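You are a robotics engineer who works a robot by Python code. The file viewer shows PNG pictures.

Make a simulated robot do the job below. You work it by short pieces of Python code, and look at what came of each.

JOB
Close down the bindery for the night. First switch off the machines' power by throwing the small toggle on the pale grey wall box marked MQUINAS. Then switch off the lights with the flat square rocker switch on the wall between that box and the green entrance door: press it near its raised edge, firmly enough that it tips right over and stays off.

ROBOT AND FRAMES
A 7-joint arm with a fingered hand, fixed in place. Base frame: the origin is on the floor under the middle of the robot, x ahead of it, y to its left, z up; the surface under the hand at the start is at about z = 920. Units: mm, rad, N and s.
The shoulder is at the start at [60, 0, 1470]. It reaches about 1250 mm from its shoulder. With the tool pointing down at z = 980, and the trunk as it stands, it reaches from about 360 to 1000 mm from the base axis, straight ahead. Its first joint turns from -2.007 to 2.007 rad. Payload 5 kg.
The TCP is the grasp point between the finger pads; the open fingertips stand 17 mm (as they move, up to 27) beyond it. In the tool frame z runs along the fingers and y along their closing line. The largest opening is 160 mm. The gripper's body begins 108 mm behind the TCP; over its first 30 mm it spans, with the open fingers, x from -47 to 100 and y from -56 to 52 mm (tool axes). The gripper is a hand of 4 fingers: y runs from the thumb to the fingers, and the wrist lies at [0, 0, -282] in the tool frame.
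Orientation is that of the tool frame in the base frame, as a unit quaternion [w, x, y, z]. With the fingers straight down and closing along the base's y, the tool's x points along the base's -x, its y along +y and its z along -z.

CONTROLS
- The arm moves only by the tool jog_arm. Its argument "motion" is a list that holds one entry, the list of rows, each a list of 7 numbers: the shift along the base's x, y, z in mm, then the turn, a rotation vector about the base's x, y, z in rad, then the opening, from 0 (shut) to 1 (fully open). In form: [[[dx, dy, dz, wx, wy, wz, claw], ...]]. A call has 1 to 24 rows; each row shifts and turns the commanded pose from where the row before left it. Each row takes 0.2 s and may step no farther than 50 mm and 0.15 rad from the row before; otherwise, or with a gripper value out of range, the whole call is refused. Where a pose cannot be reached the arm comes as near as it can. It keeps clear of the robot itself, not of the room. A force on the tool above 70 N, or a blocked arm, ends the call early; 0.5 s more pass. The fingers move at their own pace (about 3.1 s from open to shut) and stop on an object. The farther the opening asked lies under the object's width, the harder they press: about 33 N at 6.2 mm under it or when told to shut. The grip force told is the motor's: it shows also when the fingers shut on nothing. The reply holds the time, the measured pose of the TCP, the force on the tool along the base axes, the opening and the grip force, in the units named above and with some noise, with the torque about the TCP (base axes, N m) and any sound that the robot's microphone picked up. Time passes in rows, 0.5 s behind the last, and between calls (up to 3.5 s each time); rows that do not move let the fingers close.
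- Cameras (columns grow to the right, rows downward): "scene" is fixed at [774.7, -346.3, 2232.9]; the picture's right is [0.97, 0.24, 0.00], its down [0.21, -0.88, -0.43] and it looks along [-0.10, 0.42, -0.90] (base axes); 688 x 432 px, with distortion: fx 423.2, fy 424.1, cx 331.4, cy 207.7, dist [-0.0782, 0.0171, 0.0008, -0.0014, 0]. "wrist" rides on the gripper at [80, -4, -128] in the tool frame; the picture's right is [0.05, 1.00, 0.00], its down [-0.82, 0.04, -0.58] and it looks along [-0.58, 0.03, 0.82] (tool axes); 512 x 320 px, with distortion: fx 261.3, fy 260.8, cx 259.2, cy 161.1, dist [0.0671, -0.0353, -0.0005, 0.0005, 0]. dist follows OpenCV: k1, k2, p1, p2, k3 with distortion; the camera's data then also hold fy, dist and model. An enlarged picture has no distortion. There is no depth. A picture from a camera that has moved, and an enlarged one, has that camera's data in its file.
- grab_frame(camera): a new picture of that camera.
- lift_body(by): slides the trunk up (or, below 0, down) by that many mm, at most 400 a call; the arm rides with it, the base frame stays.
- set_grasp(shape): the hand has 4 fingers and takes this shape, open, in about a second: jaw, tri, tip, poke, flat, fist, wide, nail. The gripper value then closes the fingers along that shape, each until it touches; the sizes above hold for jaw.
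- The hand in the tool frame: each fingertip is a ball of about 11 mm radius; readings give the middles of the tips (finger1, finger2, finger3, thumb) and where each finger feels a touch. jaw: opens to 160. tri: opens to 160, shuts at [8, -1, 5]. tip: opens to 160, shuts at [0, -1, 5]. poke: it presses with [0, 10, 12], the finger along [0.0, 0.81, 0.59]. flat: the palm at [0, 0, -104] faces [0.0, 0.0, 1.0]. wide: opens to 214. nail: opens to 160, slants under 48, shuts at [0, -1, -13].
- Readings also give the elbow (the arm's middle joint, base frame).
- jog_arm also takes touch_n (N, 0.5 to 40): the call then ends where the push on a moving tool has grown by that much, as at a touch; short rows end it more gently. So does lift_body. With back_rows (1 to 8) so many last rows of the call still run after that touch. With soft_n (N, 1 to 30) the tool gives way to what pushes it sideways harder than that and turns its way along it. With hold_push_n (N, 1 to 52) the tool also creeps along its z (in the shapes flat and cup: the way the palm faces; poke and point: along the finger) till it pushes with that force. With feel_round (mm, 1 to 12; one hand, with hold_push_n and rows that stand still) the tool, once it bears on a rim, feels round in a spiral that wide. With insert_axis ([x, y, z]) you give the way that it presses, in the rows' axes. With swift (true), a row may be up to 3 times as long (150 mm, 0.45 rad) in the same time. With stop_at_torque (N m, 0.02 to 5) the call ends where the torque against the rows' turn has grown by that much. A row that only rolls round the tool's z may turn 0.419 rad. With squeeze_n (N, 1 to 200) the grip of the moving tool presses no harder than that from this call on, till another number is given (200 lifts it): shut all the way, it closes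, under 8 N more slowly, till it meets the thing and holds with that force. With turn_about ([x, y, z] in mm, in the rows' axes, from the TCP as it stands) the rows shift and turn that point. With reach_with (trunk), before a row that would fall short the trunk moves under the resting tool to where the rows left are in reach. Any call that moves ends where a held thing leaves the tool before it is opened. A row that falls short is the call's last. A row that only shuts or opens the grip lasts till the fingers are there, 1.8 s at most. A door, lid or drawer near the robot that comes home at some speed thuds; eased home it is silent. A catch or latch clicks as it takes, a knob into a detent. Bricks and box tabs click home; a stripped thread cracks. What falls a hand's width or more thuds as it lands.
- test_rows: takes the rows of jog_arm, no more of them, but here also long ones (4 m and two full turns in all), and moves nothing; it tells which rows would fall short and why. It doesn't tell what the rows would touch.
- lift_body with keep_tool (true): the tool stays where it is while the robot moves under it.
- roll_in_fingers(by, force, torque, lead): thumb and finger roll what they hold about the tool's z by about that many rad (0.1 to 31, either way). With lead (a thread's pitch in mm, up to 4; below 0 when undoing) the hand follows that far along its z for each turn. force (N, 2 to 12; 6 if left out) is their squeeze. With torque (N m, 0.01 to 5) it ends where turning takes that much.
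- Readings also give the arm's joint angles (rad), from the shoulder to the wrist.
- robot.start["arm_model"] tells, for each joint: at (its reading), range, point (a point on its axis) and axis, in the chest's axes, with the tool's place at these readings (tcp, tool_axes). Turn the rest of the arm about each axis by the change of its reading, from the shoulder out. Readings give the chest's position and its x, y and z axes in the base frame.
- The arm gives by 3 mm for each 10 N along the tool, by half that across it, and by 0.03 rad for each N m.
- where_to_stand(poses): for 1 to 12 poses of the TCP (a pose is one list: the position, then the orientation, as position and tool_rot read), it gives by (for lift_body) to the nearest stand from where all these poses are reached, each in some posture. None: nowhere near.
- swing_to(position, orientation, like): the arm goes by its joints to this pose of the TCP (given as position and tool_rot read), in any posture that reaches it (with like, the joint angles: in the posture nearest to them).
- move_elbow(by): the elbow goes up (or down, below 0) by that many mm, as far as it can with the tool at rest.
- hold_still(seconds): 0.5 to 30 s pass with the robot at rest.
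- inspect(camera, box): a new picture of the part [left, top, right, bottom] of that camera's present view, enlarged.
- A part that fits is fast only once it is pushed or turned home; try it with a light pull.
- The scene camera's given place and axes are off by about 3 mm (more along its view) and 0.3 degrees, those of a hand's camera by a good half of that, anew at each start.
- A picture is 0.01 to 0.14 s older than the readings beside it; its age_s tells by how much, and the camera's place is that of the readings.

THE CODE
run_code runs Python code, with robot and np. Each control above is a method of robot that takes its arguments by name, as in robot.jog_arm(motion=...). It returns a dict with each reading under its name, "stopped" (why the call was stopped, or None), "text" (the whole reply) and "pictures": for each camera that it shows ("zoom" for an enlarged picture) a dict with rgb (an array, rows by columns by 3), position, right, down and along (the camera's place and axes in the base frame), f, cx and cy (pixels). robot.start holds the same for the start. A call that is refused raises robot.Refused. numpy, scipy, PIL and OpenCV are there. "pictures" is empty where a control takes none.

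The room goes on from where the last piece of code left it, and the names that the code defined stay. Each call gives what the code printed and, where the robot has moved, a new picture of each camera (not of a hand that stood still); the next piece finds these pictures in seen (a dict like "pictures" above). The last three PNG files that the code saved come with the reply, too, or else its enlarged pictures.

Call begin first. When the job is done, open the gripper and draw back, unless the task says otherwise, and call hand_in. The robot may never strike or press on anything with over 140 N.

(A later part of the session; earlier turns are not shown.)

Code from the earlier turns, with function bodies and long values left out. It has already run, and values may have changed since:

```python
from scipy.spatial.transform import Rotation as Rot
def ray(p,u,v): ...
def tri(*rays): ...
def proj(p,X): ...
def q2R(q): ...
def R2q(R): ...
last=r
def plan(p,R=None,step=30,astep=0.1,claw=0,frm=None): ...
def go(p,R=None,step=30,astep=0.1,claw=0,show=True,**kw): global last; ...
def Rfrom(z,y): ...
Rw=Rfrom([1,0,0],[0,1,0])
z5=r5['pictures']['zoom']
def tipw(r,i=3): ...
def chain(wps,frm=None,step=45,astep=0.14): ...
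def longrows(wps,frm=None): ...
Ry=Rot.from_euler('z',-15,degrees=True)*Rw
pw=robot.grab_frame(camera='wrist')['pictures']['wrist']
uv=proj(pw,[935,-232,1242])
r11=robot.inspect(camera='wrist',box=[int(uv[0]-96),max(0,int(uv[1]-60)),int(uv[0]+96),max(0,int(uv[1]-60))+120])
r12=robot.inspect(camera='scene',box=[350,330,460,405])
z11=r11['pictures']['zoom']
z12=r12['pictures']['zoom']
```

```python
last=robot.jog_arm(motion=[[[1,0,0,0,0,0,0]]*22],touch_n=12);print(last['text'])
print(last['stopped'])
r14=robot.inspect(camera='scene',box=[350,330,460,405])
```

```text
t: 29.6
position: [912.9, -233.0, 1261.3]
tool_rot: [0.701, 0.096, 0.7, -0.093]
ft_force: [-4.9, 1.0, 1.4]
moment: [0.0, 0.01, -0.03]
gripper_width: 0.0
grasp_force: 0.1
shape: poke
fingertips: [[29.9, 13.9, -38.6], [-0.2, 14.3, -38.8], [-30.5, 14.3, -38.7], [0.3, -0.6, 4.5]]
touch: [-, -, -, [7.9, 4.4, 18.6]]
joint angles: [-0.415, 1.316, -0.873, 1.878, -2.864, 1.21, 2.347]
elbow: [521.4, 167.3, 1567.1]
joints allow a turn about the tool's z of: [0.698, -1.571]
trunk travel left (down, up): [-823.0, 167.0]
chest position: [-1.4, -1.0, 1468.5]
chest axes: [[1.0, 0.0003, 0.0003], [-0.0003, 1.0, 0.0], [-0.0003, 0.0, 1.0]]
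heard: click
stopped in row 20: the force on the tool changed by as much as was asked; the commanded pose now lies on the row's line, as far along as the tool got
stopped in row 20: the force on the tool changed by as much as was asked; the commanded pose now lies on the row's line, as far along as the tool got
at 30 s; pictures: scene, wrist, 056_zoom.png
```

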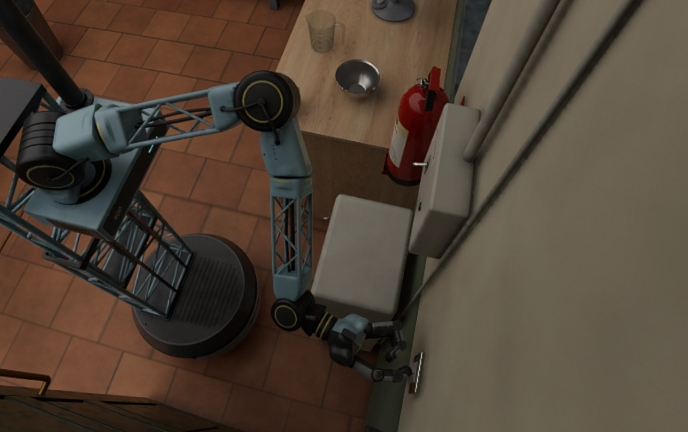

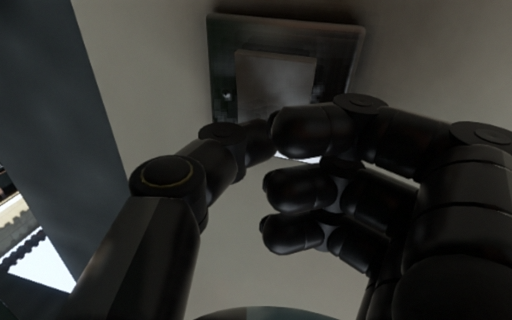

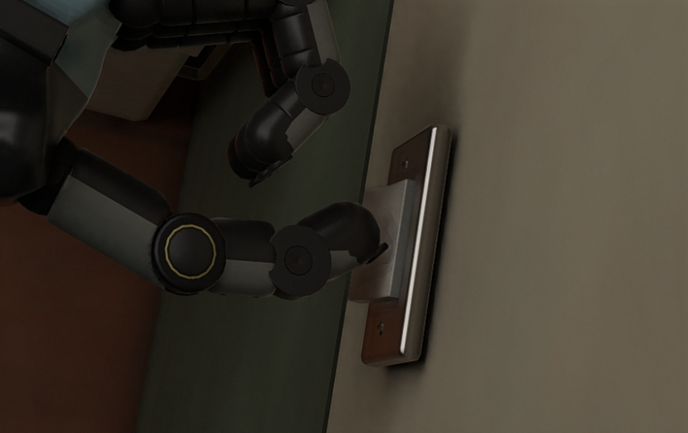

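```python
last=robot.jog_arm(motion=[[[-4,0,0,0,0,0,0]]*3+[[-13,0,0,0,0,0,0]]*5]);print(last['text'])
last=robot.hold_still(seconds=4);print(last['text'])
r15=robot.inspect(camera='scene',box=[350,330,460,405])
r16=robot.inspect(camera='wrist',box=[200,0,392,120])
```

```text
t: 31.6
position: [838.2, -231.3, 1261.7]
tool_rot: [0.701, 0.095, 0.7, -0.092]
ft_force: [-0.6, -0.5, 0.3]
moment: [-0.02, 0.0, 0.0]
gripper_width: 0.0
grasp_force: 0.1
shape: poke
fingertips: [[29.9, 13.9, -38.6], [-0.2, 14.3, -38.8], [-30.5, 14.3, -38.7], [0.8, -1.1, 3.3]]
joint angles: [-0.452, 1.312, -0.88, 2.061, -2.861, 1.356, 2.398]
elbow: [512.3, 185.0, 1569.8]
joints allow a turn about the tool's z of: [0.524, -1.571]
trunk travel left (down, up): [-823.0, 167.0]
chest position: [-0.1, -0.7, 1469.5]
chest axes: [[1.0, 0.0, -0.0001], [0.0, 1.0, 0.0], [0.0001, 0.0, 1.0]]
t: 35.6
position: [838.6, -231.3, 1261.6]
tool_rot: [0.701, 0.095, 0.7, -0.093]
ft_force: [0.2, 0.3, -0.1]
mean force: [0.01, -0.06, 0.03]
moment: [0.02, 0.01, -0.04]
gripper_width: 0.0
grasp_force: 0.0
shape: poke
fingertips: [[29.9, 13.9, -38.6], [-0.2, 14.3, -38.8], [-30.5, 14.3, -38.7], [0.8, -1.1, 3.3]]
joint angles: [-0.452, 1.312, -0.88, 2.059, -2.859, 1.356, 2.398]
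elbow: [512.3, 185.0, 1569.8]
trunk travel left (down, up): [-823.0, 167.0]
chest position: [-0.0, -0.6, 1469.5]
chest axes: [[1.0, 0.0, -0.0001], [0.0, 1.0, -0.0001], [0.0001, 0.0001, 1.0]]
at 36 s; pictures: scene, wrist, 060_zoom.png, 061_zoom.png
```

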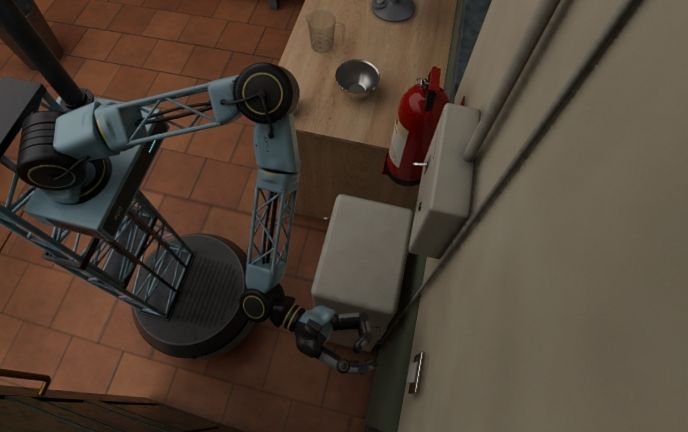

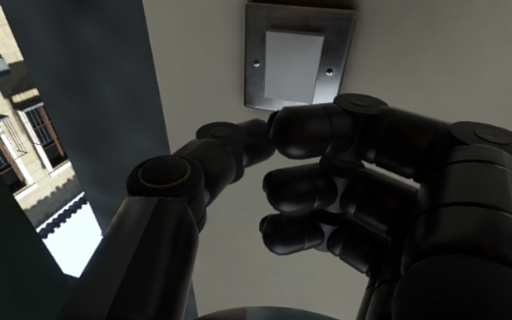

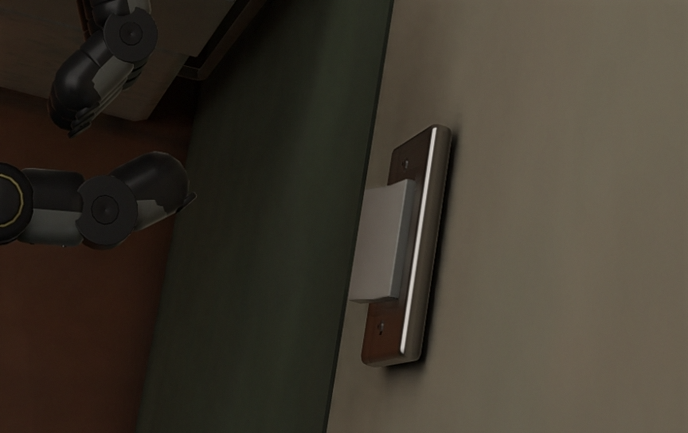

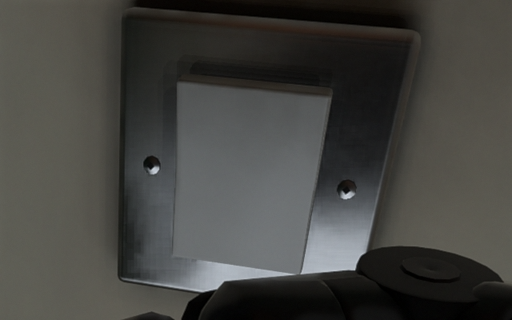

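```python
z15=r15['pictures']['zoom'];z16=r16['pictures']['zoom']
print('top+y',tri(ray(z15,406,181),ray(z16,299,273)))
print('bot+y',tri(ray(z15,364,190),ray(z16,332,95)))
R3=Rot.from_euler('z',-25,degrees=True)*Rw
t=robot.test_rows(motion=[plan([745,-170,1340],R3,step=20)]);print(t['text'])
if t['text'].startswith('every row'):
    go([745,-170,1340],R3,step=20)
    last=robot.set_grasp(shape='jaw')
    last=robot.jog_arm(motion=[[[0,0,0,0,0,0,1]]*5]);print(last['text'])
r17=robot.inspect(camera='scene',box=[380,130,480,225])
r18=robot.inspect(camera='scene',box=[350,330,460,405])
```

```text
top+y (array([ 933.5, -210.7, 1267.8]), [1.1, 1.1])
bot+y (array([ 926.2, -210.2, 1213.7]), [1.6, 1.6])
every row is in reach
fingertips at the last pose, as now bent (base frame): [[715.0, -141.0, 1310.0], [715.0, -141.0, 1340.0], [715.0, -141.0, 1370.0], [748.0, -173.0, 1340.0]]
t: 37.4
position: [745.5, -169.9, 1339.9]
tool_rot: [0.691, 0.152, 0.69, -0.151]
ft_force: [1.1, 0.1, -0.9]
moment: [-0.01, 0.0, 0.03]
gripper_width: 0.0
grasp_force: 0.1
shape: poke
fingertips: [[29.9, 13.9, -38.6], [-0.2, 14.3, -38.8], [-30.5, 14.3, -38.7], [0.8, -1.1, 3.3]]
joint angles: [-0.703, 1.107, -0.908, 2.353, -2.693, 1.241, 2.3]
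elbow: [431.2, 269.3, 1668.0]
joints allow a turn about the tool's z of: [1.571, -1.745]
trunk travel left (down, up): [-823.0, 167.0]
chest position: [0.1, -1.1, 1469.3]
chest axes: [[1.0, 0.0, -0.0002], [0.0, 1.0, 0.0003], [0.0002, -0.0003, 1.0]]
t: 39.4
position: [745.7, -169.6, 1339.8]
tool_rot: [0.691, 0.153, 0.69, -0.152]
ft_force: [-0.5, 0.5, -0.7]
mean force: [0.19, -0.27, -0.11]
moment: [0.01, 0.0, 0.0]
gripper_width: 159.5
grasp_force: 0.0
shape: jaw
fingertips: [[29.4, 90.1, 5.4], [-0.4, 91.1, 6.0], [-30.9, 90.3, 6.3], [0.2, -93.2, 4.1]]
joint angles: [-0.703, 1.108, -0.908, 2.351, -2.691, 1.241, 2.3]
elbow: [431.2, 269.3, 1668.0]
joints allow a turn about the tool's z of: [1.571, -1.745]
trunk travel left (down, up): [-823.0, 167.0]
chest position: [-0.1, -0.5, 1469.3]
chest axes: [[1.0, 0.0, -0.0001], [0.0, 1.0, -0.0002], [0.0001, 0.0002, 1.0]]
at 39 s; pictures: scene, wrist, 067_zoom.png, 068_zoom.png
```

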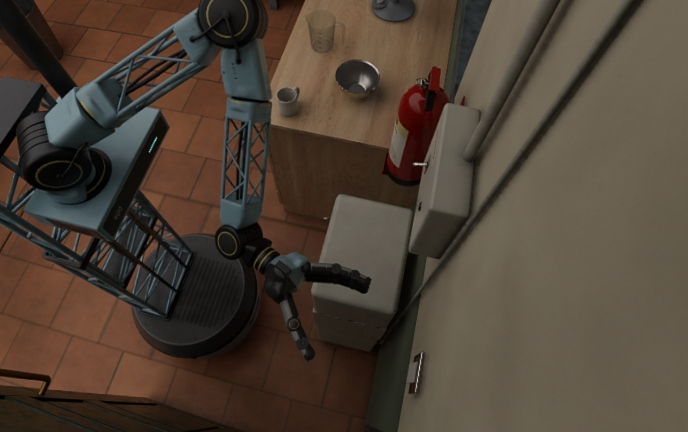

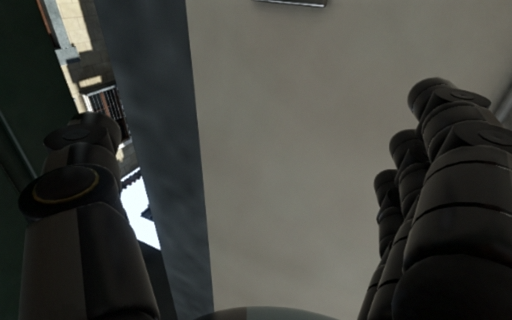

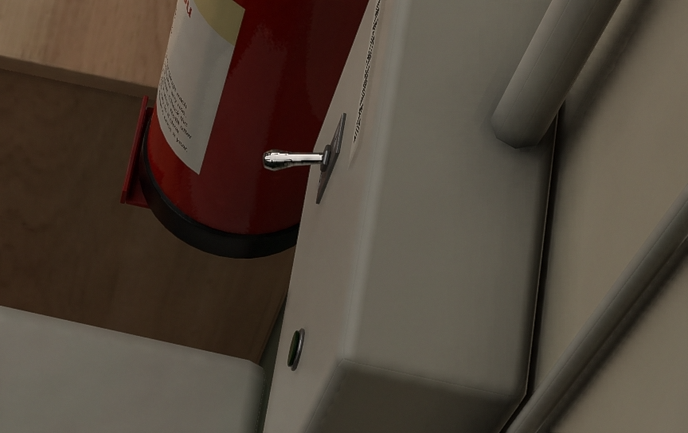

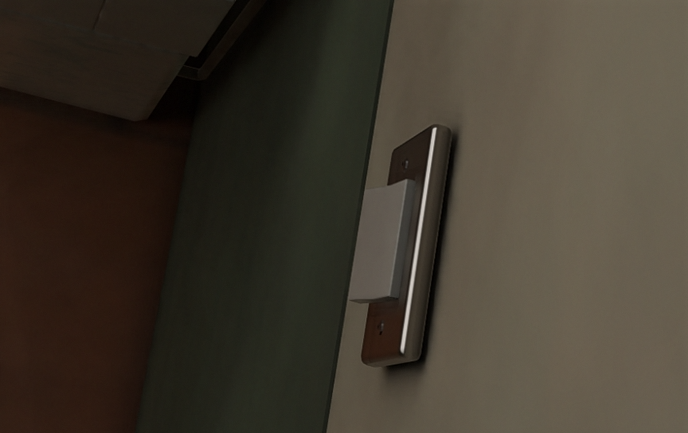

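Request:
hand_in()

```text
Handed in.
```

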